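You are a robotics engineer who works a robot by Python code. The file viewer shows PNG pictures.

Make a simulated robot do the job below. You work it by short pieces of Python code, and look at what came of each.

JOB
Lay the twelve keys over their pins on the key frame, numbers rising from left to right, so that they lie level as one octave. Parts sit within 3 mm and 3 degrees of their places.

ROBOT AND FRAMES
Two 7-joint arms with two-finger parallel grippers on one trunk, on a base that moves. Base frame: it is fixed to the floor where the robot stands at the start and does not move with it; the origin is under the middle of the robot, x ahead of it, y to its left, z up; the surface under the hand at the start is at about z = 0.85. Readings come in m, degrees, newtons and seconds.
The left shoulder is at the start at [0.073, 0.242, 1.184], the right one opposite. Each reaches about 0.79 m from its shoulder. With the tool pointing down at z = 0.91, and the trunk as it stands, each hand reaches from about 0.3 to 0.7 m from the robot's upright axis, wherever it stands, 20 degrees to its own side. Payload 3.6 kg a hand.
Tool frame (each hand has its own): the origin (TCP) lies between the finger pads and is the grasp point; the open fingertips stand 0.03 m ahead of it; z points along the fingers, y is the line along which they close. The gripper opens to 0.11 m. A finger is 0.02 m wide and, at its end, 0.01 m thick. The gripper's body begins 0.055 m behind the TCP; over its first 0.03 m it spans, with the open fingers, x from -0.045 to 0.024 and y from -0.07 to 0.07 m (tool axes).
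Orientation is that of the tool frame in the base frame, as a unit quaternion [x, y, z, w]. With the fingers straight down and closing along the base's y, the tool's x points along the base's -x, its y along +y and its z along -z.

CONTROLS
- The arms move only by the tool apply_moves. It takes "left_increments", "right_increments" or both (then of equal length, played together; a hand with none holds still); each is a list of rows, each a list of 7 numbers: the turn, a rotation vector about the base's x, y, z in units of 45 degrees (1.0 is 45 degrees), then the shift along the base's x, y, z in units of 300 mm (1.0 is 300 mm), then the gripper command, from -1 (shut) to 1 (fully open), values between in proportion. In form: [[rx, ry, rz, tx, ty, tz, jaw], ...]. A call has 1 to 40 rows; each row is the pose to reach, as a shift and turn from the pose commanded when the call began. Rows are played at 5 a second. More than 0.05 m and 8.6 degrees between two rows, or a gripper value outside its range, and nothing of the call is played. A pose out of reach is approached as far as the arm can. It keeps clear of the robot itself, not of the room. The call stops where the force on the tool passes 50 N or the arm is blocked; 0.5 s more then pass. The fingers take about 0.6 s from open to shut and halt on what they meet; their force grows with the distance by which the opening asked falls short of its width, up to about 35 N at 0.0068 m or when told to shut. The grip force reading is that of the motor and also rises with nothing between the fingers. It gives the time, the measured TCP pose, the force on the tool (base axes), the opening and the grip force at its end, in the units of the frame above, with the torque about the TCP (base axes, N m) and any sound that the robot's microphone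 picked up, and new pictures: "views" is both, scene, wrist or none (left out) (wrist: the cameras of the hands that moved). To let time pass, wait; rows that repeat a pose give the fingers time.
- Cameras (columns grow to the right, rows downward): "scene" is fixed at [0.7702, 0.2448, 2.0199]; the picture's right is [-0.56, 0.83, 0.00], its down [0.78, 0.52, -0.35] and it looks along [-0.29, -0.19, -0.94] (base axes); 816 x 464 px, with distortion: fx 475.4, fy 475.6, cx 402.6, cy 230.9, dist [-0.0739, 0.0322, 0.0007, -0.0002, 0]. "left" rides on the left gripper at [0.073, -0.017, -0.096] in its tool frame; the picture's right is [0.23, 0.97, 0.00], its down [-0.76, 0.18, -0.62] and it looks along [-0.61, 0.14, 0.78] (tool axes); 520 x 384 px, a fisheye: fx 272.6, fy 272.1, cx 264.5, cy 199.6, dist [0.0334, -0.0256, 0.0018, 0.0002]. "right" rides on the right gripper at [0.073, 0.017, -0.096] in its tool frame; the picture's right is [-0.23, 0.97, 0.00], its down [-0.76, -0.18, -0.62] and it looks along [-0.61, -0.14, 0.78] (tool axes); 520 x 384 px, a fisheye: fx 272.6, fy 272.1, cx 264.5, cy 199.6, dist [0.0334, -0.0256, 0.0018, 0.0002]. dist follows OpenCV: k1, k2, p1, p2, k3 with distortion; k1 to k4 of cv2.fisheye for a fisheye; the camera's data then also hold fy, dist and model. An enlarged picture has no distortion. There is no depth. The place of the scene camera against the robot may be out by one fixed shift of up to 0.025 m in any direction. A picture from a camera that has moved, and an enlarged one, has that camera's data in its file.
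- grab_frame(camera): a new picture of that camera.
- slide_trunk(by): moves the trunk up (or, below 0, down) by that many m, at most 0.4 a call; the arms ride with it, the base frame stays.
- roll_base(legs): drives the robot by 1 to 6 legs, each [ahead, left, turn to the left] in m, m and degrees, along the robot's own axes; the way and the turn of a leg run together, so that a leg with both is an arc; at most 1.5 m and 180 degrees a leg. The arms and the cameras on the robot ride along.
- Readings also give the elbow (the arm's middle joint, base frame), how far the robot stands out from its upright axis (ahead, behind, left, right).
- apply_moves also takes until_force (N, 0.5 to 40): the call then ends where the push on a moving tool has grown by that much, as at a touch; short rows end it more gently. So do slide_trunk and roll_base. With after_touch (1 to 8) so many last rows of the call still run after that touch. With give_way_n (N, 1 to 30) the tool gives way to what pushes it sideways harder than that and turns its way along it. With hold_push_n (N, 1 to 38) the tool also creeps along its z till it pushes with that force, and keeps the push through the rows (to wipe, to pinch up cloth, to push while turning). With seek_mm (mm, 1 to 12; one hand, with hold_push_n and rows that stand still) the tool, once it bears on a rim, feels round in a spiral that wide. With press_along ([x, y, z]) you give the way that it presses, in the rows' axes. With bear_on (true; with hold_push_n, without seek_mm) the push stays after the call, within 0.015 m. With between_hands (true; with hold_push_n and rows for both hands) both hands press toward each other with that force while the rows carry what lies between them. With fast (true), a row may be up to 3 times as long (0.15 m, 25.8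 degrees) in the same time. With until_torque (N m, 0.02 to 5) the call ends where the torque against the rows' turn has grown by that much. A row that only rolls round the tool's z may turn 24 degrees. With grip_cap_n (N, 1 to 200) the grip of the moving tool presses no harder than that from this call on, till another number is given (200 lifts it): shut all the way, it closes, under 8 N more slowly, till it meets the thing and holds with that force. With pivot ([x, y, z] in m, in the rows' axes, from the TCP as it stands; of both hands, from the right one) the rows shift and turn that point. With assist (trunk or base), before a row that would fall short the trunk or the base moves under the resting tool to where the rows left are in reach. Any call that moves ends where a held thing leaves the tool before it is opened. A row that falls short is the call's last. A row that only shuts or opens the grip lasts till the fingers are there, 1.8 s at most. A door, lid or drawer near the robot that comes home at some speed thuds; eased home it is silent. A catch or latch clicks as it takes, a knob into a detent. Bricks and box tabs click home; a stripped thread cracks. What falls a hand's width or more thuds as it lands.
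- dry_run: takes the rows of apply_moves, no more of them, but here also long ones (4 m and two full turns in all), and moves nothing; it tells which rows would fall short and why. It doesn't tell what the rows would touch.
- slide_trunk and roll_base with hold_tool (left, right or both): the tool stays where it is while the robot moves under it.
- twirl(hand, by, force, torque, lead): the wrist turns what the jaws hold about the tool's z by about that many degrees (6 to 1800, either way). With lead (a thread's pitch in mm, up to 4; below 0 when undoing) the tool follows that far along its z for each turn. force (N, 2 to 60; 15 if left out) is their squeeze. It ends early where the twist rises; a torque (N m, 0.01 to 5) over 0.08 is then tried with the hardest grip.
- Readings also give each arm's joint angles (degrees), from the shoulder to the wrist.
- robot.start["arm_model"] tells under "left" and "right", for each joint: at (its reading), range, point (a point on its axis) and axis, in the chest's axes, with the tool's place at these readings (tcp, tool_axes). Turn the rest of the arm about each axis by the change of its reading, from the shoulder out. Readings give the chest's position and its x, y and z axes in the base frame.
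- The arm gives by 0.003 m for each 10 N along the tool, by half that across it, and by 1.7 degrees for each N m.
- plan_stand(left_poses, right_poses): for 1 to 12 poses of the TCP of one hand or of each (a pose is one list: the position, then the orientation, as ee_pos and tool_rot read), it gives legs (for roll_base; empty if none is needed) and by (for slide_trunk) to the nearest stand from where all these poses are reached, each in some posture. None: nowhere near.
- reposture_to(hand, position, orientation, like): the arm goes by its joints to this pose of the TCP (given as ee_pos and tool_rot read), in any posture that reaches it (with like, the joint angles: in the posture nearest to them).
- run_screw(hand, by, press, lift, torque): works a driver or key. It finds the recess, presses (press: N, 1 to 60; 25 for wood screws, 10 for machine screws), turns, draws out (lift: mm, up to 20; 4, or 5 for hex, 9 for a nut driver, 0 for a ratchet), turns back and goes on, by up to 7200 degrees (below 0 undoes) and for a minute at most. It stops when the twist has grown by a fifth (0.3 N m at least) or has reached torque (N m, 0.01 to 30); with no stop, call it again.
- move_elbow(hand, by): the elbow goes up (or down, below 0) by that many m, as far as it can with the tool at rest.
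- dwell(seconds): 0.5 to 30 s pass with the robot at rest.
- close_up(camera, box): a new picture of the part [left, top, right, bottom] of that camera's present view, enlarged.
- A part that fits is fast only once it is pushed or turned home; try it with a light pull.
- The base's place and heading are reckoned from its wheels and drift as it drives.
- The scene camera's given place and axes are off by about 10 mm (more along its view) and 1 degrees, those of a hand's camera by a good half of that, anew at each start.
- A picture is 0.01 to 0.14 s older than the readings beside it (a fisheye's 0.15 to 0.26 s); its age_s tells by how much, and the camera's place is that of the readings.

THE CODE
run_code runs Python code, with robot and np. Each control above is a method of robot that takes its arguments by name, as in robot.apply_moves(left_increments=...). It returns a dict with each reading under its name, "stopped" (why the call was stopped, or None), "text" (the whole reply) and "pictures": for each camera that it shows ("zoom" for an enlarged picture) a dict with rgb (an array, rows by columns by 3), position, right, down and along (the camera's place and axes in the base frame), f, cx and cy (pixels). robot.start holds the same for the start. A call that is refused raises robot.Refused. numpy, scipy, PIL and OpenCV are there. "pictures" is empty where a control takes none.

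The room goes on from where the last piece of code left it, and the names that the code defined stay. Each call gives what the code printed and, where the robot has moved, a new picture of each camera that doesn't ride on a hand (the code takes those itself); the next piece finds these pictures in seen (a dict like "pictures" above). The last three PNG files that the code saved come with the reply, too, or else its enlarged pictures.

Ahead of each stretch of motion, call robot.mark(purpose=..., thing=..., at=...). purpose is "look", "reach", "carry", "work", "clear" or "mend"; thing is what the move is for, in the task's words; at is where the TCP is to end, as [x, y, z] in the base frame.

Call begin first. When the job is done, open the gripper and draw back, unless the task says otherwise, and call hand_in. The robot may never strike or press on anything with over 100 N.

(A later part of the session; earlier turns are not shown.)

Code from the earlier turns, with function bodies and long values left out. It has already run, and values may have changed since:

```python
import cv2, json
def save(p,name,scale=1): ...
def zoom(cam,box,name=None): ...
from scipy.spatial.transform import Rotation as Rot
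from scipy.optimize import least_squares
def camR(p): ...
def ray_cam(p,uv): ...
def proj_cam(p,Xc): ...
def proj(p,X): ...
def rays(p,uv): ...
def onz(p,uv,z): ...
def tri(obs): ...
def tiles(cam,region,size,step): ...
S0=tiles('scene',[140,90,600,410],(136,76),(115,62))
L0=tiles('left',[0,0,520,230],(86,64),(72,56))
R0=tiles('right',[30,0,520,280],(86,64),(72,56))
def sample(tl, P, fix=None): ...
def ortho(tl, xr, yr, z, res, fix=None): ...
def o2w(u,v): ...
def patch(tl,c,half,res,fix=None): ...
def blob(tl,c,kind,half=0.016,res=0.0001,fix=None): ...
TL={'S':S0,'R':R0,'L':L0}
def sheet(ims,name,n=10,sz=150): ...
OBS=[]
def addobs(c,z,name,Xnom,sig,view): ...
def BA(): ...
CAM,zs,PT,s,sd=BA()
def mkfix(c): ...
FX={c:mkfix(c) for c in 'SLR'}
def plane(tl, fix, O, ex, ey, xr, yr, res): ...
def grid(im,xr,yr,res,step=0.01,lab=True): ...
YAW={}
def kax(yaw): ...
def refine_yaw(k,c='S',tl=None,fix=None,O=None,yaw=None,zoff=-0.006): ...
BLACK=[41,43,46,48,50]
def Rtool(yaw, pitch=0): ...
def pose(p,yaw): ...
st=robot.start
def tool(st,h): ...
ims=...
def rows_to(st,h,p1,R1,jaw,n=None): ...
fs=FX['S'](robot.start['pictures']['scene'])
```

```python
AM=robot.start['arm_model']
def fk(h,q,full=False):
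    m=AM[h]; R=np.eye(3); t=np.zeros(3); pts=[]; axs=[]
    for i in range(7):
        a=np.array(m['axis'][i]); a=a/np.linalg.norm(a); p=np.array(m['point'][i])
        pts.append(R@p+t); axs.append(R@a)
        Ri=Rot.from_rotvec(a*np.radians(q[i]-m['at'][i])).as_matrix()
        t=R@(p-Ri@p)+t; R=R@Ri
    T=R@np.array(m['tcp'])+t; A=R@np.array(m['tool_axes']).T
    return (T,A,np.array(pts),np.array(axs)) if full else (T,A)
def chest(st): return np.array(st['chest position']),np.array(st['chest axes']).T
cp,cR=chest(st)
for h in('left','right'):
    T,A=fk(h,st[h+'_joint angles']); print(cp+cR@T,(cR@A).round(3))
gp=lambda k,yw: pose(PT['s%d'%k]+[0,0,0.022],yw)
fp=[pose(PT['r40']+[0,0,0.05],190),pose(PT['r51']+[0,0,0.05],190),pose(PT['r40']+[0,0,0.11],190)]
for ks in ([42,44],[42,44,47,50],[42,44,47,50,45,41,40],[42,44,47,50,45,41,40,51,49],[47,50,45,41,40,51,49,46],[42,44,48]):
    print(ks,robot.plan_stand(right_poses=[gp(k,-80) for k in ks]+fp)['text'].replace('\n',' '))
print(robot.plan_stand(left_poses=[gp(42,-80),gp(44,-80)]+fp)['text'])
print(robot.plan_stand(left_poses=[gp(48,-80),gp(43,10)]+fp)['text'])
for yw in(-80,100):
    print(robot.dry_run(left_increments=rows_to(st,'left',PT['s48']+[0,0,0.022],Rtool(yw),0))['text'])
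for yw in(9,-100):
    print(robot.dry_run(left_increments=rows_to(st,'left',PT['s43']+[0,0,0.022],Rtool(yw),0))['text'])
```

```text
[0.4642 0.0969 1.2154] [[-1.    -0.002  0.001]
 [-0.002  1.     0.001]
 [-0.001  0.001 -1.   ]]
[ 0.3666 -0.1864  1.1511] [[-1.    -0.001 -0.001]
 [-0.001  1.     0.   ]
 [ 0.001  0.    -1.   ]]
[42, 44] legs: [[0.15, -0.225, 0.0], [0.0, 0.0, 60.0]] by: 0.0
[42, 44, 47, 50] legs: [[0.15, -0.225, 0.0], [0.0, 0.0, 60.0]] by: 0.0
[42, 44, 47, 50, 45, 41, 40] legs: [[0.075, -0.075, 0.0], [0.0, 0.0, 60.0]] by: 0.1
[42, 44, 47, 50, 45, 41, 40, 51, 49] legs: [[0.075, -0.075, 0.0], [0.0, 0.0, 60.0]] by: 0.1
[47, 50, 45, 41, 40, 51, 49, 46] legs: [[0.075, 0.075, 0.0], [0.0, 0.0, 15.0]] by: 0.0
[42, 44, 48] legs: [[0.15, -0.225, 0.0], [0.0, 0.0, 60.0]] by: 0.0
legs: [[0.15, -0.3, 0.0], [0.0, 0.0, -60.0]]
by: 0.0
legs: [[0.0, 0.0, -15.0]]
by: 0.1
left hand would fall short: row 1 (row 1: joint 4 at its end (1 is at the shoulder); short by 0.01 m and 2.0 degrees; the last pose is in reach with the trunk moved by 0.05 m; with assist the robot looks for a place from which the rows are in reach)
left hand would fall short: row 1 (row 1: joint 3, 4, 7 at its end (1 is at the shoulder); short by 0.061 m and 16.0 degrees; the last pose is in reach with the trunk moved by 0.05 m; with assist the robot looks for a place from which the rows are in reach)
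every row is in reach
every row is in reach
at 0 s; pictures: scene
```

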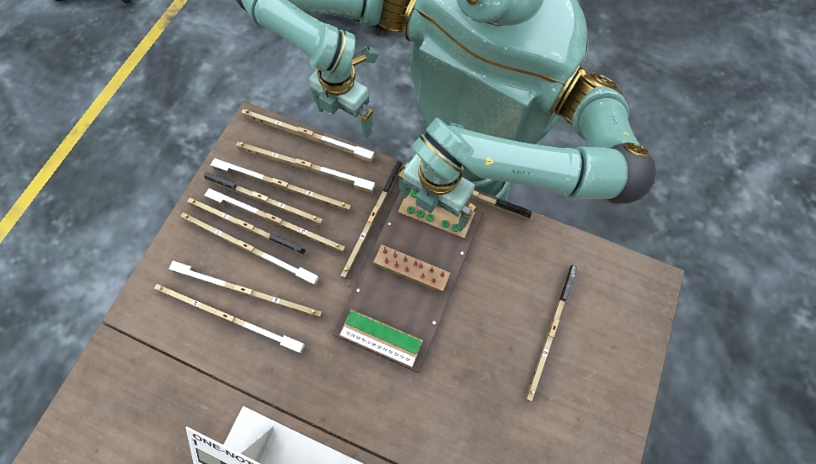

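```python
from scipy.spatial.transform import Slerp
CMD={h:[np.array(st[h+'_ee_pos']),Rot.from_quat([0,1,0,0]),1.0] for h in('left','right')}
LOG=[]; ST=st
def jawv(gap): return float(np.clip(gap/0.055-1,-1,1))
def mkrows(h,poses):
    p0,R0,_=CMD[h]; rows=[]
    for p,R,j in poses:
        rows.append(list(map(float,np.r_[np.degrees((R*R0.inv()).as_rotvec())/45,(np.array(p)-p0)/0.3,j])))
    return rows
def brief(r,h):
    print(h,'t',r['time'],'stop',r['stopped'],'pos',r[h+'_ee_pos'],'rot',r[h+'_tool_rot'],'F',r[h+'_force'],'T',r[h+'_ft_torque'],'gap',r[h+'_finger_gap'],'grip',r[h+'_grasp_force'],'q',r[h+'_joint angles'])
    known=('time','left_','right_','trunk travel','robot x','stands out','chest ')
    for l in r['text'].split('\n'):
        if not l.startswith(known): print('   >',l)
def run(hp,dry=False,**kw):
    global ST
    args={h+'_increments':mkrows(h,ps) for h,ps in hp.items()}
    if dry: return robot.dry_run(**args)['text']
    r=robot.apply_moves(**args,**kw); ST=r
    for h,ps in hp.items():
        if r['stopped'] is None: CMD[h]=[np.array(ps[-1][0]),ps[-1][1],ps[-1][2]]
        else: CMD[h]=[np.array(r[h+'_ee_pos']),Rot.from_quat(r[h+'_tool_rot']),ps[-1][2]]
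        brief(r,h); print('   cmd',CMD[h][0],'err mm',(np.array(r[h+'_ee_pos'])-CMD[h][0])*1000,'deg',np.degrees((Rot.from_quat(r[h+'_tool_rot'])*CMD[h][1].inv()).as_rotvec()))
    LOG.append(({h:list(CMD[h]) for h in CMD},{k:v for k,v in r.items() if k!='pictures'}))
    return r
def bez(P,t):
    P=[np.array(p,float) for p in P]
    while len(P)>1: P=[a*(1-t)+b*t for a,b in zip(P[:-1],P[1:])]
    return P[0]
def sstep(x,a=0,b=1):
    x=np.clip((x-a)/(b-a),0,1); return x*x*(3-2*x)
def path(h,ctrl,R1,jaw=None,rs=(0,1),js=(0,0.7),vmax=0.04,wmax=7.0,nmin=3,rv=None):
    p0,R0,j0=CMD[h]; jaw=j0 if jaw is None else jaw
    rv=(R1*R0.inv()).as_rotvec() if rv is None else rv
    ts=np.linspace(0,1,600); B=np.array([bez([p0]+list(ctrl),t) for t in ts])
    sl=np.r_[0,np.cumsum(np.linalg.norm(np.diff(B,axis=0),axis=1))]; sl=sl/max(sl[-1],1e-9)
    rr=np.clip((sl-rs[0])/(rs[1]-rs[0]),0,1); rr=0.5*rr+0.5*sstep(rr)
    cost=np.maximum(np.linalg.norm(np.diff(B,axis=0),axis=1)/vmax,np.diff(rr)*np.degrees(np.linalg.norm(rv))/wmax)
    c=np.r_[0,np.cumsum(cost)]; n=max(nmin,int(np.ceil(c[-1]))+2)
    v=np.minimum(1,np.minimum(np.arange(1,n+1),np.arange(n,0,-1))/3+0.08); cs=np.cumsum(v)/v.sum()*c[-1]
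    out=[]
    for x in cs:
        t=np.interp(x,c,ts); s_=np.interp(t,ts,sl)
        out.append((bez([p0]+list(ctrl),t),Rot.from_rotvec(rv*np.interp(t,ts,rr))*R0,j0+(jaw-j0)*float(sstep(s_,*js))))
    out[-1]=(np.array(ctrl[-1],float),R1,jaw)
    return out
YAW[43]=8.63+0.1
ex,ey=kax(YAW[43]); G=PT['s43']+ex*0.016+[0,0,0.022]
hov=G+[0,0,0.06]
ps=path('left',[hov+[0,0,0.15],hov],Rtool(YAW[43]),jawv(0.034))
print(len(ps),run({'left':ps},dry=True))
robot.mark(purpose='reach',thing='key 43',at=list(map(float,G)))
r=run({'left':ps},views='wrist')
p=r['pictures']['left']; save(p,'a.png',2); print({a:b for a,b in p.items() if a!='rgb'})
pt,Rt=tool(r,'left'); print((p['position']-pt)@Rt,Rt.T@camR(p))
```

```text
14 every row is in reach
left t 3.9 stop None pos [0.4516, 0.4446, 0.9697] rot [-0.075, 0.997, -0.002, -0.001] F [-0.1, -0.7, -0.6] T [0.0, 0.02, 0.0] gap 0.0343 grip 0.1 q [105.8, 75.5, -103.0, 100.2, 122.2, -100.9, 64.2]
   > left joints allow a turn about the tool's z of: [240.0, -110.0]
   cmd [0.4516 0.4451 0.969 ] err mm [-0.0115 -0.4689  0.701 ] deg [-0.2373  0.0968 -0.126 ]
{'position': array([0.384 , 0.4168, 1.0661]), 'right': array([-0.3698,  0.9291, -0.0043]), 'down': array([0.7268, 0.2922, 0.6216]), 'along': array([ 0.5788,  0.2268, -0.7834]), 'f': 272.6, 'cx': 264.5, 'cy': 199.6, 'fy': 272.1, 'dist': array([ 0.0334, -0.0256,  0.0018,  0.0002]), 'model': 'fisheye', 'age_s': 0.193}
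[ 0.0712 -0.0177 -0.0962] [[ 0.2267 -0.7609 -0.608 ]
 [ 0.974   0.1778  0.1406]
 [ 0.0011 -0.624   0.7814]]
at 4 s; pictures: scene, a.png
```

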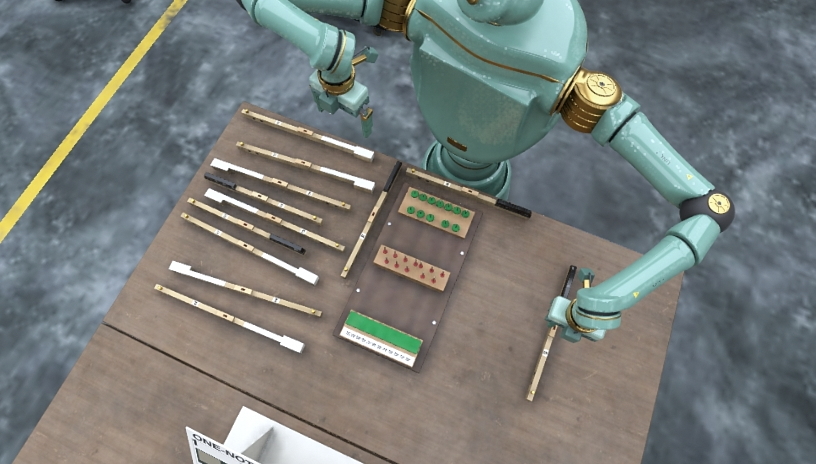

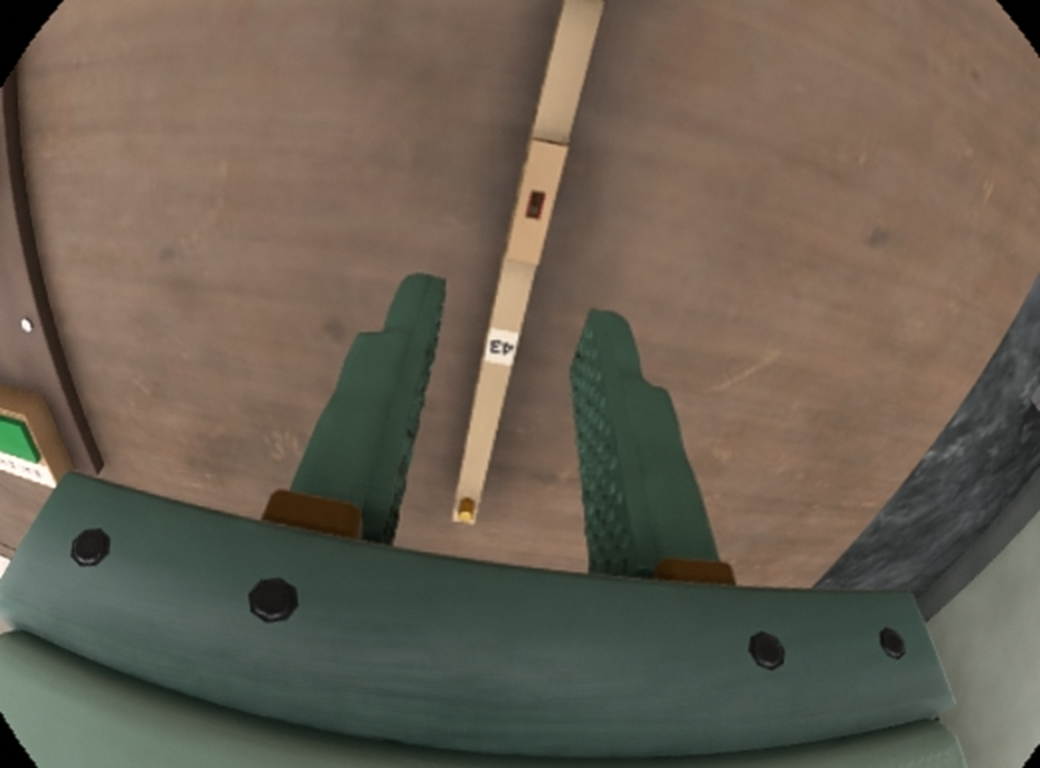

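```python
S1=tiles('scene',[330,160,560,380],(136,76),(100,50))
def zoom_at(cam,p,X,half=43):
    uv=proj(p,X)[0]; W,H=(816,464) if cam=='scene' else (520,384)
    hx,hy=(68,38) if cam=='scene' else (half,half*0.74)
    x=np.clip(uv[0],hx,W-hx); y=np.clip(uv[1],hy,H-hy)
    return zoom(cam,[round(x-hx),round(y-hy),round(x+hx),round(y+hy)])
L1=[zoom('left',[x-43,y-32,x+43,y+32]) for x,y in[(285,32),(268,100),(250,170),(235,240),(205,160),(305,180),(43,160),(43,215)]]
print([(round(z['f']),z['rgb'].shape) for z in L1],L1[0]['position'])
save(np.vstack([np.hstack([z['rgb'] for z in L1[:3]]),np.hstack([z['rgb'] for z in L1[3:6]])]),'a.png')
ex,ey=kax(10.23)
xr=(-0.13,0.13);yr=(-0.27,0.26)
save(grid(plane(S1,FX['S'],PT['r45'],-ey,ex,xr,yr,0.0004),xr,yr,0.0004),'b.png')
```

```text
[(1339, (520, 520, 3)), (1517, (520, 520, 3)), (1605, (520, 520, 3)), (1582, (520, 520, 3)), (1523, (520, 520, 3)), (1584, (520, 520, 3)), (712, (520, 520, 3)), (748, (520, 520, 3))] [0.384  0.4168 1.0661]
at 4 s; pictures: a.png, b.png
```

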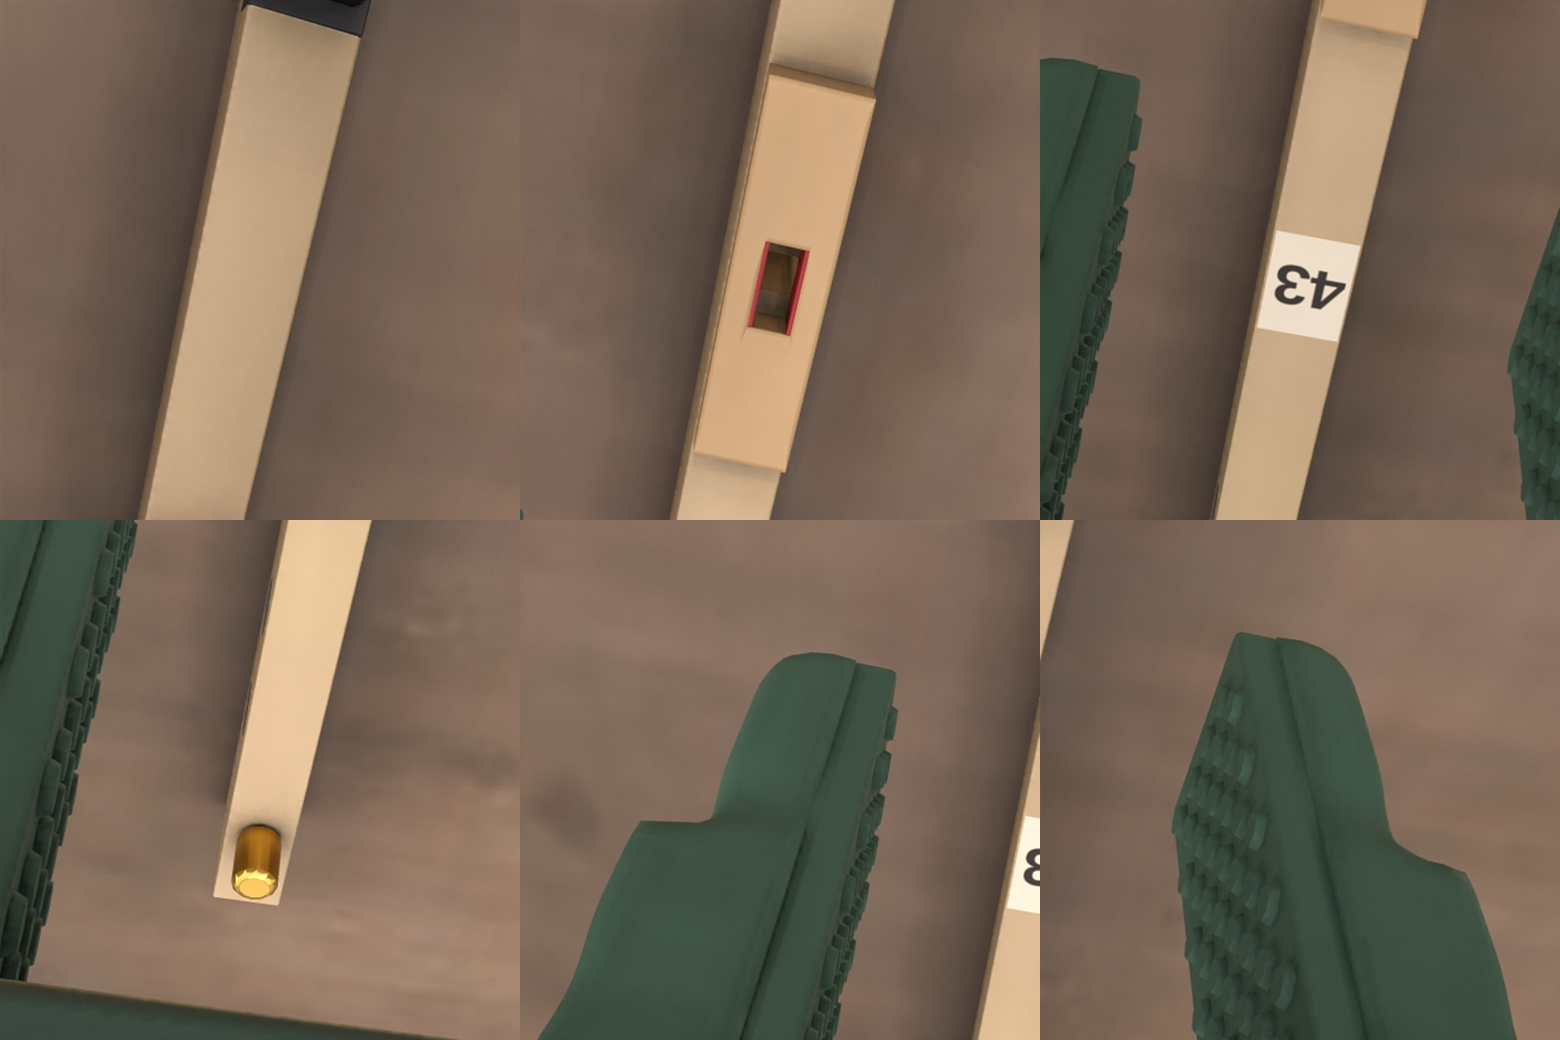

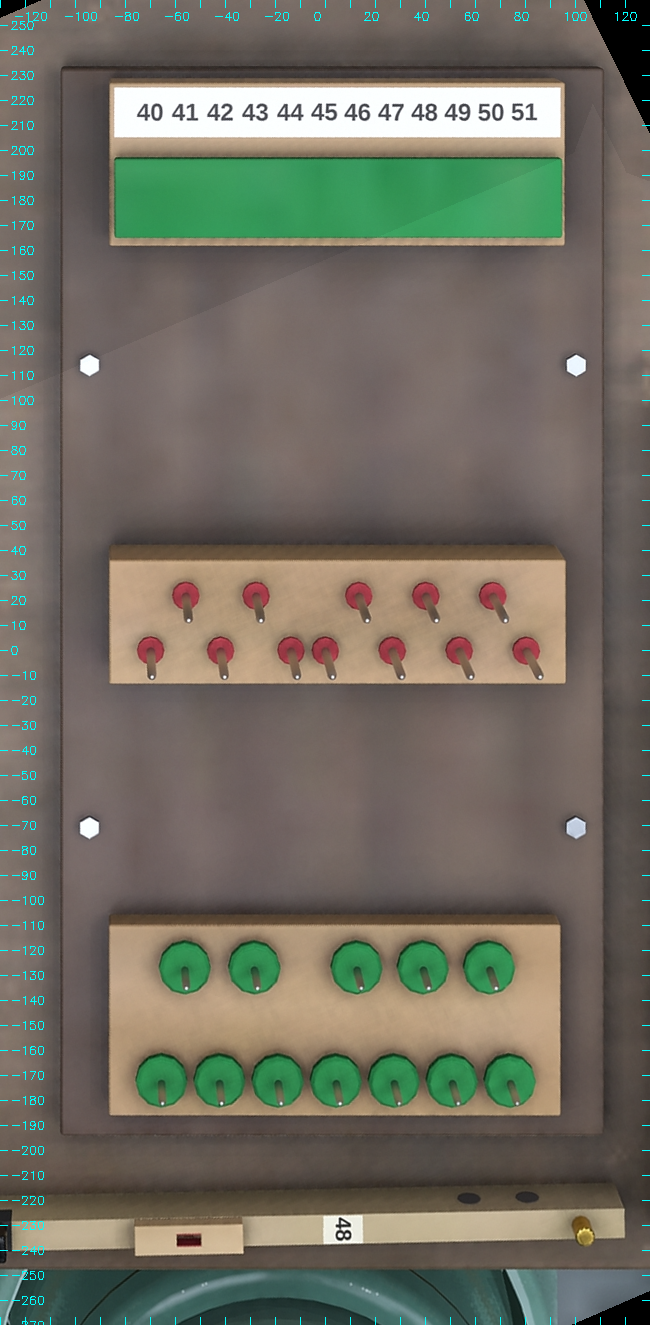

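```python
# frame coordinates: x = toward the back, y = left, z = up; origin: middle of white balance row, top of washers
TAIL={40+i:0.08225-(i+0.5)*0.0141 for i in range(5)}; TAIL.update({45+i:0.08225-0.0705-(i+0.5)*0.094/7 for i in range(7)})
WHITE=[40,42,44,45,47,49,51]; HEAD={k:0.08225-(i+0.5)*0.0235 for i,k in enumerate(WHITE)}
VIEWS={'S0':'S','L0':'L','R0':'R'}
def addview(c,tl,vid,pts,show=None,fix=None):
    ims=[]; fix=fix or FX[c]; zf=fix(tl[0]); Rf=camR(zf)
    for n,X0 in pts.items():
        kind={'s':'slot','b':'bolt','r':'red','g':'green'}[n[0]]
        X,im=blob(tl,X0,kind,half=0.013 if kind=='green' else 0.011,fix=fix)
        cv2.putText(im,n,(2,22),0,0.8,(255,255,0),2); ims.append(im)
        if X is None: continue
        d=(X-zf['position'])@Rf; dist=np.linalg.norm(d)
        OBS.append((c,np.array(tl[0]['position']),camR(tl[0]),n,d/dist,(0.0001 if n[0] in 'sb' else 0.0002)/dist,vid))
    VIEWS[vid]=c
    if show: sheet(ims,show)
ex,ey=kax(10.23)
PT['g40']=PT['g45']+ey*0.0702; PT['g42']=PT['g45']+ey*0.0468
addview('S',S1,'S0',{n:PT[n] for n in ['s48','g41','g40','g42','g44','g45','g47','g49','g51']},'a.png')
addview('L',L1,'L1',{n:PT[n] for n in ['s43','b0']},'b.png')
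FRP=dict(ub=0.022,uw=-0.178,ug=-0.132,zg=-0.0113,zb=-0.024,b0=0.112,b2=-0.078,by=0.0998,zs=-0.0103)
def frame_pts(F):
    P={}
    for k in range(40,52):
        P['r%d'%k]=np.array([F['ub'] if k in BLACK else 0,TAIL[k],0])
        P['g%d'%k]=np.array([F['ug'],TAIL[k],F['zg']]) if k in BLACK else np.array([F['uw'],HEAD[k],F['zg']])
    for n,u,sg in(('b0','b0',1),('b1','b0',-1),('b2','b2',1),('b3','b2',-1)): P[n]=np.array([F[u],sg*F['by'],F['zb']])
    return P
def BA2(verbose=True):
    sl=sorted({o[3] for o in OBS if o[3][0]=='s'}); vs=[v for v in VIEWS if VIEWS[v]!='S']; fk_=list(FRP)
    def unpack(x):
        i=18; cam={'S':x[0:6],'L':x[6:12],'R':x[12:18]}; fp=x[i:i+4]; i+=4
        F=dict(zip(fk_,x[i:i+len(fk_)])); i+=len(fk_)
        xy=x[i:i+2*len(sl)].reshape(-1,2); i+=2*len(sl); vv=dict(zip(vs,x[i:].reshape(-1,6)))
        Rf=Rot.from_euler('z',fp[3]).as_matrix()
        P={n:fp[:3]+Rf@p for n,p in frame_pts(F).items()}
        P.update({n:np.r_[xy[j],fp[2]+F['zs']] for j,n in enumerate(sl)})
        return cam,fp,F,P,vv
    x0=np.r_[CAM['S'],CAM['L'],CAM['R'],(PT['r40']+PT['r51'])/2,np.radians(10.23),list(FRP.values()),np.concatenate([PT[n][:2] for n in sl]),np.zeros(6*len(vs))]
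    def res(x):
        cam,fp,F,P,vv=unpack(x); r=[]
        T={v:(cam[c]+vv[v] if v in vv else cam[c]) for v,c in VIEWS.items()}
        dR={v:Rot.from_rotvec(t[3:]).as_matrix() for v,t in T.items()}
        for c,p,Rn,n,d,s,v in OBS:
            e=((P[n]-p)@Rn-T[v][:3])@dR[v]; e/=np.linalg.norm(e); r.append((e-d)/s)
        r.append(cam['S'][:3]/0.015); r.append(cam['S'][3:]/0.012)
        for c in 'LR': r.append(cam[c][:3]/0.003); r.append(cam[c][3:]/0.006)
        for v in vv.values(): r.append(v[:3]/0.0006); r.append(v[3:]/0.002)
        return np.concatenate(r)
    s=least_squares(res,x0,x_scale=1e-3,loss='soft_l1',f_scale=2)
    sd=np.sqrt(np.diag(np.linalg.inv(s.jac.T@s.jac)))
    cam,fp,F,P,vv=unpack(s.x)
    if verbose:
        for c in cam: print(c,cam[c][:3]*1000,np.degrees(cam[c][3:]))
        print('frame',fp[:3],np.degrees(fp[3]),'sd',sd[18:22]*1000,{k:round(v*1000,2) for k,v in F.items()},'rms',np.sqrt(np.mean(s.fun**2)))
        e=np.linalg.norm(s.fun[:3*len(OBS)].reshape(-1,3),axis=1); print([(OBS[i][3],OBS[i][6],round(e[i],1)) for i in np.argsort(-e)[:6]])
        for v in vv: print(v,(vv[v][:3]*1000).round(2),np.degrees(vv[v][3:]).round(2))
    return cam,fp,F,P,vv
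cam,FP,F,P,VV=BA2(); CAM.update(cam); PT.update(P); FRP.update(F); print(PT['s43'])
```

```text
S [-22.1094  15.6338   9.5605] [0.3836 0.7375 0.1956]
L [ 2.7598 -0.8498  1.5159] [-0.0065  0.1907  0.1097]
R [-2.0937  3.1627 -0.6763] [-0.0917 -0.0405 -0.1105]
frame [0.49   0.0802 0.896 ] 10.234359612095089 sd [2.2073 2.4538 2.2717 2.5092] {'ub': np.float64(21.93), 'uw': np.float64(-177.65), 'ug': np.float64(-131.76), 'zg': np.float64(-11.2), 'zb': np.float64(-24.18), 'b0': np.float64(109.74), 'b2': np.float64(-79.89), 'by': np.float64(99.79), 'zs': np.float64(-10.42)} rms 0.2827695638593297
[('s45', 'R0', np.float64(0.9)), ('s41', 'S0', np.float64(0.9)), ('s41', 'R0', np.float64(0.9)), ('s46', 'S0', np.float64(0.8)), ('b1', 'S0', np.float64(0.8)), ('s48', 'R0', np.float64(0.8))]
L0 [-0.33 -0.29  0.08] [ 0.03 -0.   -0.01]
R0 [-0.08  0.11 -0.03] [-0.01 -0.   -0.01]
L1 [ 0.44  0.26 -0.02] [-0.03  0.03  0.02]
[0.4369 0.4438 0.8856]
at 4 s; pictures: a.png, b.png
```

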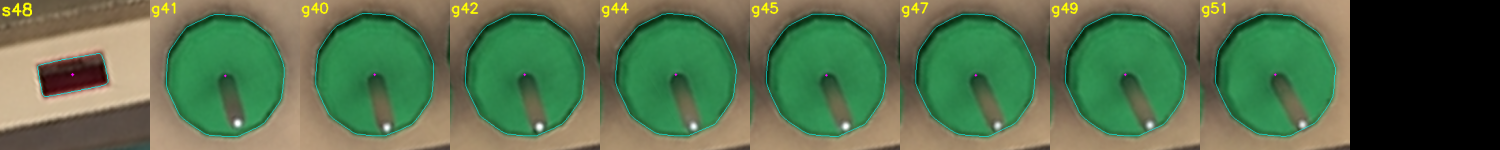

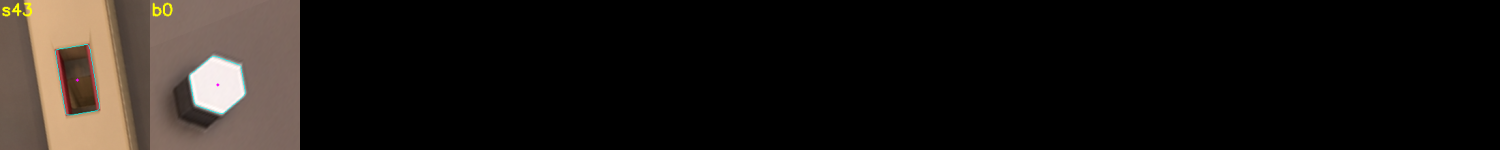

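```python
for d in (TAIL,HEAD):
    for k in d: d[k]*=1.0021
cam,FP,F,P,VV=BA2(); CAM.update(cam); PT.update(P); FRP.update(F); print(PT['s43'])
# mean given mounts (tool frame)
MOUNT={'L':(np.array([0.0707,-0.017,-0.0966]),np.array([[0.2275,-0.7633,-0.6047],[0.9738,0.1782,0.1414],[0,-0.621,0.7838]])),
       'R':(np.array([0.0712,0.0168,-0.096]),np.array([[-0.2275,-0.7633,-0.6047],[0.9738,-0.1782,-0.1414],[0,-0.621,0.7838]]))}
def intool(c):
    def fix(z):
        p,Rn=MOUNT[c]; v=CAM[c]; Rt=Rn@Rot.from_rotvec(v[3:]).as_matrix()
        q=dict(z); q['position']=p+Rn@v[:3]; q['right'],q['down'],q['along']=Rt.T; return q
    return fix
print(intool('L')(L1[0])['position'],intool('R')(R0[0])['position'])
ims=[]
for tl,c in((L0,'L'),(L1,'L'),(R0,'R')):
    xr=(-0.078,0.078);yr=(-0.02,0.022)
    ims.append(grid(plane(tl,intool(c),np.array([0,0,0.03]),[0,1,0],[1,0,0],xr,yr,0.0001),xr,yr,0.0001,0.005))
save(np.vstack(ims),'a.png')
```

```text
S [-22.3917  16.2686   7.7657] [0.3848 0.7368 0.196 ]
L [ 2.9547 -0.5019  1.7833] [-0.0074  0.2192  0.1208]
R [-2.4187  3.3429 -0.5   ] [-0.0916 -0.0406 -0.1103]
frame [0.4905 0.0803 0.8952] 10.23400606773852 sd [2.2262 2.506  2.281  2.5298] {'ub': np.float64(21.97), 'uw': np.float64(-178.0), 'ug': np.float64(-132.02), 'zg': np.float64(-11.22), 'zb': np.float64(-24.22), 'b0': np.float64(109.95), 'b2': np.float64(-80.05), 'by': np.float64(99.99), 'zs': np.float64(-10.43)} rms 0.29320020048704176
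[('s45', 'R0', np.float64(0.9)), ('s41', 'S0', np.float64(0.9)), ('s41', 'R0', np.float64(0.9)), ('s46', 'S0', np.float64(0.8)), ('b1', 'S0', np.float64(0.8)), ('s48', 'R0', np.float64(0.8))]
L0 [-0.48 -0.28 -0.01] [ 0.03 -0.03 -0.02]
R0 [-0.09  0.12 -0.02] [-0.01 -0.   -0.01]
L1 [0.62 0.26 0.07] [-0.03  0.06  0.03]
[0.4373 0.4446 0.8848]
[ 0.0707 -0.014  -0.0949] [ 0.0695  0.0139 -0.0985]
at 4 s; pictures: a.png
```

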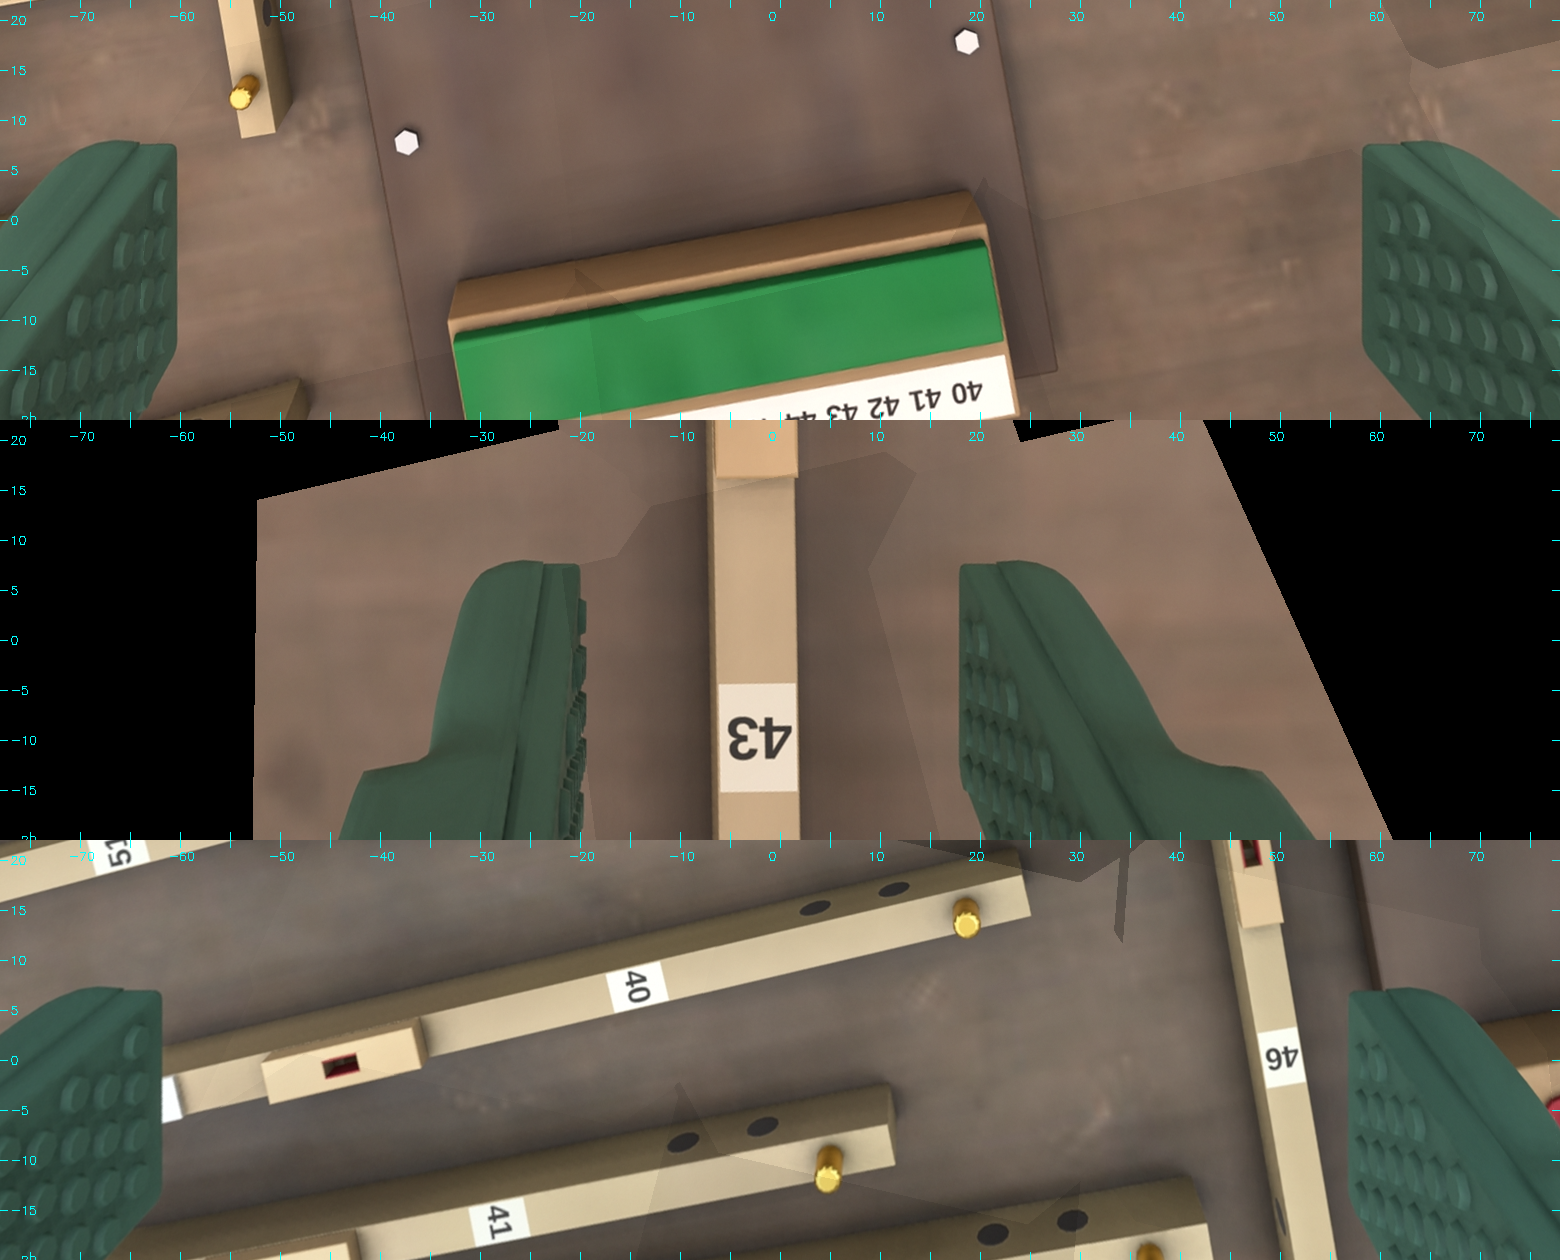

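```python
TIPC={}
for c,(xc,yc),s_ in (('L',(-0.0029,-0.00105),1.0626),('R',(-0.0036,-0.00245),1.0646)):
    q=intool(c)(TL[c][0]); TIPC[c]=((np.array([xc,yc,0.03])-q['position'])/s_)@camR(q)
print(TIPC)
ZTIP=0.025
import inspect
def BA2(verbose=True):
    sl=sorted({o[3] for o in OBS if o[3][0]=='s'}); vs=[v for v in VIEWS if VIEWS[v]!='S']; fk_=list(FRP)
    def unpack(x):
        i=18; cam={'S':x[0:6],'L':x[6:12],'R':x[12:18]}; fp=x[i:i+4]; i+=4
        F=dict(zip(fk_,x[i:i+len(fk_)])); i+=len(fk_)
        xy=x[i:i+2*len(sl)].reshape(-1,2); i+=2*len(sl); vv=dict(zip(vs,x[i:].reshape(-1,6)))
        Rf=Rot.from_euler('z',fp[3]).as_matrix()
        P={n:fp[:3]+Rf@p for n,p in frame_pts(F).items()}
        P.update({n:np.r_[xy[j],fp[2]+F['zs']] for j,n in enumerate(sl)})
        return cam,fp,F,P,vv
    x0=np.r_[CAM['S'],CAM['L'],CAM['R'],FP,list(FRP.values()),np.concatenate([PT[n][:2] for n in sl]),np.zeros(6*len(vs))]
    def res(x):
        cam,fp,F,P,vv=unpack(x); r=[]
        T={v:(cam[c]+vv[v] if v in vv else cam[c]) for v,c in VIEWS.items()}
        dR={v:Rot.from_rotvec(t[3:]).as_matrix() for v,t in T.items()}
        for c,p,Rn,n,d,s,v in OBS:
            e=((P[n]-p)@Rn-T[v][:3])@dR[v]; e/=np.linalg.norm(e); r.append((e-d)/s)
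        r.append(cam['S'][:3]/0.015); r.append(cam['S'][3:]/0.012)
        for c in 'LR':
            r.append(cam[c][:3]/0.004); r.append(cam[c][3:]/0.006)
            p,Rn=MOUNT[c]; t=p+Rn@(cam[c][:3]+Rot.from_rotvec(cam[c][3:]).apply(TIPC[c])); r.append((t-[0,0,ZTIP])/[0.0006,0.0006,0.001])
        for v in vv.values(): r.append(v[:3]/0.0006); r.append(v[3:]/0.002)
        return np.concatenate(r)
    s=least_squares(res,x0,x_scale=1e-3,loss='soft_l1',f_scale=2)
    sd=np.sqrt(np.diag(np.linalg.inv(s.jac.T@s.jac)))
    cam,fp,F,P,vv=unpack(s.x)
    if verbose:
        for c in cam: print(c,cam[c][:3]*1000,np.degrees(cam[c][3:]),np.degrees(sd['SLR'.index(c)*6+3:][:3]).round(2))
        print('frame',fp[:3],np.degrees(fp[3]),'sd',sd[18:22]*1000,{k:round(float(v)*1000,2) for k,v in F.items()},'rms',np.sqrt(np.mean(s.fun**2)))
        e=np.linalg.norm(s.fun[:3*len(OBS)].reshape(-1,3),axis=1); print([(OBS[i][3],OBS[i][6],round(float(e[i]),1)) for i in np.argsort(-e)[:6]])
        for v in vv: print(v,(vv[v][:3]*1000).round(2),np.degrees(vv[v][3:]).round(2))
    return cam,fp,F,P,vv
cam,FP,F,P,VV=BA2(); CAM.update(cam); PT.update(P); FRP.update(F); print(PT['s43'])
def vfix(vid):
    c=VIEWS[vid]
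    def fix(z):
        v=CAM[c]+VV.get(vid,0); Rn=camR(z); Rt=Rn@Rot.from_rotvec(v[3:]).as_matrix()
        q=dict(z); q['position']=z['position']+Rn@v[:3]; q['right'],q['down'],q['along']=Rt.T; return q
    return fix
SH=dict(w=0.0,wb=0.0,bl=0.022,bh=0.006,sl=0.005,sw=0.0025,lab=0.085,lh=0.008,rear=0.198,iv=-0.050,ivh=0.002,front=-0.2,head=-0.149)
def kwidth(k): return (0.0141 if k<45 else 0.094/7)*1.0021-0.0012
def key_edges(k,S=SH):
    # (name,P0,P1,n,direction toward the brighter side)
    h=(kwidth(k)+S['w'])/2; hb=h+S['wb']/2; o=-0.022 if k in BLACK else 0; z=-S['bh']; E=[]
    for sg in(1,-1):
        E+= [('bs',(-0.020,sg*hb,0),(0.020,sg*hb,0),14,(0,-sg,0)),
             ('be',(sg*S['bl'],-h*0.75,0),(sg*S['bl'],h*0.75,0),6,(-sg,0,0)),
             ('ss',(-0.0035,sg*S['sw'],0),(0.0035,sg*S['sw'],0),5,(0,sg,0)),
             ('se',(sg*S['sl'],-0.0012,0),(sg*S['sl'],0.0012,0),3,(sg,0,0)),
             ('tr',(0.030,sg*h,z),(0.170+o,sg*h,z),36,(0,-sg,0)),
             ('tf',(-0.047+o,sg*h,z),(-0.029,sg*h,z),10,(0,-sg,0)),
             ('lab',(S['lab']+o+sg*S['lh'],-h*0.7,z),(S['lab']+o+sg*S['lh'],h*0.7,z),5,(-sg,0,0))]
        if k not in BLACK: E.append(('ivs',(S['head']+0.004,sg*h,z+S['ivh']),(S['iv']-0.003,sg*h,z+S['ivh']),24,(0,-sg,0)))
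    E.append(('rear',(S['rear']+o,-h*0.8,z),(S['rear']+o,h*0.8,z),5,(-1,0,0)))
    if k not in BLACK:
        E.append(('ive',(S['iv'],-h*0.7,z+S['ivh']),(S['iv'],h*0.7,z+S['ivh']),5,(-1,0,0)))
        E.append(('front',(S['front'],HEAD[k]-TAIL[k]-0.009,z+S['ivh']),(S['front'],HEAD[k]-TAIL[k]+0.009,z+S['ivh']),6,(1,0,0)))
    return E
def esamples(E):
    P=[];T=[];B=[];N=[]
    for nm,a,b,n,br in E:
        a=np.array(a,float);b=np.array(b,float)
        for t in np.linspace(0,1,n): P.append(a+(b-a)*t); T.append((b-a)/np.linalg.norm(b-a)); B.append(br); N.append(nm)
    return np.array(P),np.array(T),np.array(B,float),np.array(N)
def gray(z):
    if '_g' not in z: z['_g']=cv2.GaussianBlur(z['rgb'].astype(np.float32)@np.array([0.25,0.55,0.2],np.float32),(0,0),0.7)
    return z['_g']
def find_edges(tl,fix,X,T,B,rng,occ=None):
    # returns list of (sample index, tile(fixed), pixel, normal, strength)
    zs=[fix(z) for z in tl]; best=np.full(len(X),-1.0); bi=np.full(len(X),-1); UV=[]
    for j,z in enumerate(zs):
        Xc=(X-z['position'])@camR(z); uv=proj_cam(z,Xc); UV.append(uv); H,W=z['rgb'].shape[:2]
        m=np.minimum(np.minimum(uv[:,0],W-1-uv[:,0]),np.minimum(uv[:,1],H-1-uv[:,1]))
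        s_=np.where((m>14)&(Xc[:,2]>0),z['f']*(1+0.3*np.minimum(m,100)/100),-1); k=s_>best; best[k]=s_[k]; bi[k]=j
    out=[]
    for i in np.where(bi>=0)[0]:
        z=zs[bi[i]]; uv,a,b=proj(z,[X[i],X[i]+T[i]*0.001,X[i]+B[i]*0.001])
        t=a-uv; lt=np.linalg.norm(t); t/=lt; n=np.array([-t[1],t[0]]); sb=(b-uv)@n
        if sb<0: n=-n
        ppm=abs(sb); R=max(2.5,rng*1000*ppm); ss=np.arange(-R-2,R+2.01,0.5); tt=np.linspace(-1,1,7)*max(2,0.6*lt)
        G=uv+ss[:,None,None]*n+tt[None,:,None]*t; mx,my=G[...,0].astype(np.float32),G[...,1].astype(np.float32)
        pr=cv2.remap(gray(tl[bi[i]]),mx,my,cv2.INTER_LINEAR,borderMode=cv2.BORDER_REPLICATE).mean(1)
        col=cv2.remap(z['rgb'],mx,my,cv2.INTER_LINEAR,borderMode=cv2.BORDER_REPLICATE).mean(1)
        if ((col[:,1]>col[:,0]+10)&(col[:,2]>col[:,0]+3)).any(): continue   # the robot's green
        d=np.convolve(pr,[1,1,0,-1,-1],'same')[3:-3]/3; s2=ss[3:-3]; j=np.argmax(d)
        if j==0 or j==len(d)-1 or d[j]<3: continue
        off=0.5*(d[j-1]-d[j+1])/(d[j-1]-2*d[j]+d[j+1]); out.append((i,z,uv+n*(s2[j]+off*0.5),n,d[j]))
    return out
def edge_res(M,X):
    # M prepared arrays -> pixel residuals
    i,C,Rc,f,cc,uv,n=M; Xc=np.einsum('nj,njk->nk',X[i]-C,Rc); return (((Xc[:,:2]/Xc[:,2:]*f[:,None]+cc)-uv)*n).sum(1)
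def prep(m): return (np.array([a[0] for a in m]),np.array([a[1]['position'] for a in m]),np.array([camR(a[1]) for a in m]),np.array([a[1]['f'] for a in m]),np.array([[a[1]['cx'],a[1]['cy']] for a in m]),np.array([a[2] for a in m]),np.array([a[3] for a in m]))
def kR(x): return Rot.from_euler('ZYX',[x[3],-x[4],x[5]],degrees=True)   # yaw, pitch (rear up +), roll
def fit_key(k,views,x0,sig=(0.005,0.005,0.005,2,0.01,0.01),free=(),rngs=(0.0018,0.0008,0.0004,0.0003),show=None,skip=(),verbose=True):
    x0=np.array(x0,float); x=np.r_[x0,[SH[a] for a in free]]
    def model(x):
        S=dict(SH); S.update(zip(free,x[6:])); P,T,B,N=esamples([e for e in key_edges(k,S) if e[0] not in skip]); R=kR(x); return x[:3]+R.apply(P),R.apply(T),R.apply(B),N
    for rng in rngs:
        X,T,B,N=model(x); m=sum([find_edges(tl,fix,X,T,B,rng) for tl,fix in views],[]); M=prep(m)
        def res(y): return np.r_[edge_res(M,model(y)[0])/0.4,(y[:6]-x0)/sig,(y[6:]-[SH[a] for a in free])/0.003]
        s=least_squares(res,x,x_scale=np.r_[[1e-3]*3,[0.3]*3,[1e-3]*len(free)],loss='cauchy',f_scale=2.0 if rng<0.001 else 6); x=s.x
    r=s.fun[:len(m)]*0.4; sd=np.sqrt(np.diag(np.linalg.pinv(s.jac.T@s.jac)))
    if verbose:
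        print(k,'pos',x[:3].round(5),'ypr',x[3:6].round(2),'sd',(sd[:3]*1000).round(2),sd[3:6].round(2),{a:round(float(b)*1000,2) for a,b in zip(free,x[6:])})
        print('    ',{str(nm):(int((N[M[0]]==nm).sum()),round(float(np.median(r[N[M[0]]==nm])),1)) for nm in np.unique(N[M[0]])},'mad',round(float(np.median(abs(r))),2))
    return x
x=fit_key(43,[(S0,FX['S']),(L0,vfix('L0')),(L1,vfix('L1'))],np.r_[PT['s43'],8.9,0,0],free=('w','wb','bl','bh','sl','sw','lab','lh','rear'))
x=fit_key(46,[(S0,FX['S']),(L0,vfix('L0')),(R0,vfix('R0'))],np.r_[PT['s46'],YAW[46],0,0],free=('w','wb','bl','bh','sl','sw','lab','lh','rear'))
for k in(51,40,49):
    x=fit_key(k,[(S0,FX['S']),(L0,vfix('L0')),(R0,vfix('R0'))],np.r_[PT['s%d'%k],YAW[k],0,0],free=('w','wb','bl','bh','sl','sw','lab','lh','rear','iv','ivh','front'),rngs=(0.003,0.0015,0.0008,0.0004))
```

```text
{'L': array([-0.0045, -0.018 ,  0.1357]), 'R': array([ 0.0008, -0.02  ,  0.1382])}
S [-21.6577  18.8208   9.3011] [0.3839 0.7385 0.1967] [0.05 0.06 0.1 ]
L [ 4.3073 -0.721   4.6769] [-0.0161  0.22    0.1217] [0.11 0.11 0.12]
R [-0.7281  2.29    1.7906] [-0.081  -0.0439 -0.1092] [0.11 0.12 0.13]
frame [0.4916 0.082  0.8928] 10.233174305571234 sd [0.6034 0.6163 0.8525 1.8033] {'ub': 21.98, 'uw': -178.02, 'ug': -132.03, 'zg': -11.23, 'zb': -24.22, 'b0': 109.96, 'b2': -80.05, 'by': 100.0, 'zs': -10.45} rms 0.29166910409381785
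[('s45', 'R0', 0.9), ('s41', 'S0', 0.9), ('s41', 'R0', 0.9), ('s46', 'S0', 0.8), ('b1', 'S0', 0.8), ('s48', 'R0', 0.8)]
L0 [-0.47 -0.41 -0.11] [ 0.04 -0.03 -0.02]
R0 [0.05 0.2  0.  ] [-0.02  0.   -0.01]
L1 [0.48 0.24 0.11] [-0.03  0.05  0.03]
[0.4384 0.4463 0.8824]
43 pos [0.4383 0.4463 0.8822] ypr [ 9.48 -0.01 -0.  ] sd [0.02 0.01 0.04] [0.01 0.01 0.01] {'w': -0.87, 'wb': -0.25, 'bl': 21.95, 'bh': 6.11, 'sl': 4.95, 'sw': 2.62, 'lab': 85.52, 'lh': 8.06, 'rear': 200.34}
     {'be': (36, -0.0), 'bs': (84, -0.0), 'lab': (30, -0.0), 'rear': (15, -0.2), 'se': (18, -0.1), 'ss': (30, 0.3), 'tf': (60, 0.0), 'tr': (216, -0.0)} mad 0.19
46 pos [ 0.4358 -0.0764  0.8823] ypr [ 9.66 -0.01  0.  ] sd [0.02 0.01 0.04] [0.01 0.01 0.01] {'w': -0.23, 'wb': -0.24, 'bl': 21.93, 'bh': 6.13, 'sl': 4.97, 'sw': 2.48, 'lab': 85.16, 'lh': 8.04, 'rear': 200.0}
     {'be': (36, 0.0), 'bs': (84, 0.0), 'lab': (30, 0.0), 'rear': (15, -0.0), 'se': (18, 0.0), 'ss': (30, -0.0), 'tf': (60, -0.0), 'tr': (216, -0.0)} mad 0.1
51 pos [ 0.4162 -0.3184  0.8822] ypr [-75.07  -0.01  -0.  ] sd [0.01 0.03 0.05] [0.   0.01 0.01] {'w': 0.01, 'wb': -0.47, 'bl': 21.96, 'bh': 6.06, 'sl': 4.96, 'sw': 2.5, 'lab': 85.26, 'lh': 8.05, 'rear': 200.09, 'iv': -49.91, 'ivh': 1.67, 'front': -201.3}
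     {'be': (36, 0.0), 'bs': (84, -0.0), 'front': (18, -0.3), 'ive': (15, -0.0), 'ivs': (144, 0.2), 'lab': (30, 0.0), 'rear': (15, 0.0), 'se': (18, -0.0), 'ss': (30, 0.1), 'tf': (60, -0.1), 'tr': (216, -0.1)} mad 0.11
40 pos [ 0.4973 -0.334   0.8822] ypr [103.26   0.01  -0.  ] sd [0.01 0.03 0.04] [0.01 0.01 0.01] {'w': -0.74, 'wb': -0.26, 'bl': 21.99, 'bh': 6.06, 'sl': 4.96, 'sw': 2.47, 'lab': 84.83, 'lh': 8.04, 'rear': 200.03, 'iv': -50.04, 'ivh': 1.79, 'front': -201.29}
     {'be': (36, 0.0), 'bs': (84, 0.0), 'front': (14, -0.0), 'ive': (15, -0.0), 'ivs': (97, 0.2), 'lab': (30, -0.0), 'rear': (15, -0.1), 'se': (18, -0.0), 'ss': (30, 0.1), 'tf': (60, 0.0), 'tr': (216, -0.0)} mad 0.1
49 pos [ 0.335  -0.3741  0.8823] ypr [-77.7  -0.   -0. ] sd [0.01 0.04 0.05] [0.01 0.01 0.01] {'w': -0.03, 'wb': -0.34, 'bl': 21.87, 'bh': 6.14, 'sl': 4.94, 'sw': 2.46, 'lab': 85.3, 'lh': 8.07, 'rear': 200.1, 'iv': -49.83, 'ivh': 1.44, 'front': -201.14}
     {'be': (36, 0.1), 'bs': (84, -0.1), 'front': (18, -0.2), 'ive': (15, -0.0), 'ivs': (144, 0.2), 'lab': (20, 0.0), 'rear': (10, -0.0), 'se': (18, -0.0), 'ss': (30, 0.1), 'tf': (60, -0.1), 'tr': (146, -0.1)} mad 0.14
at 4 s; pictures: none, as the robot has not moved
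```

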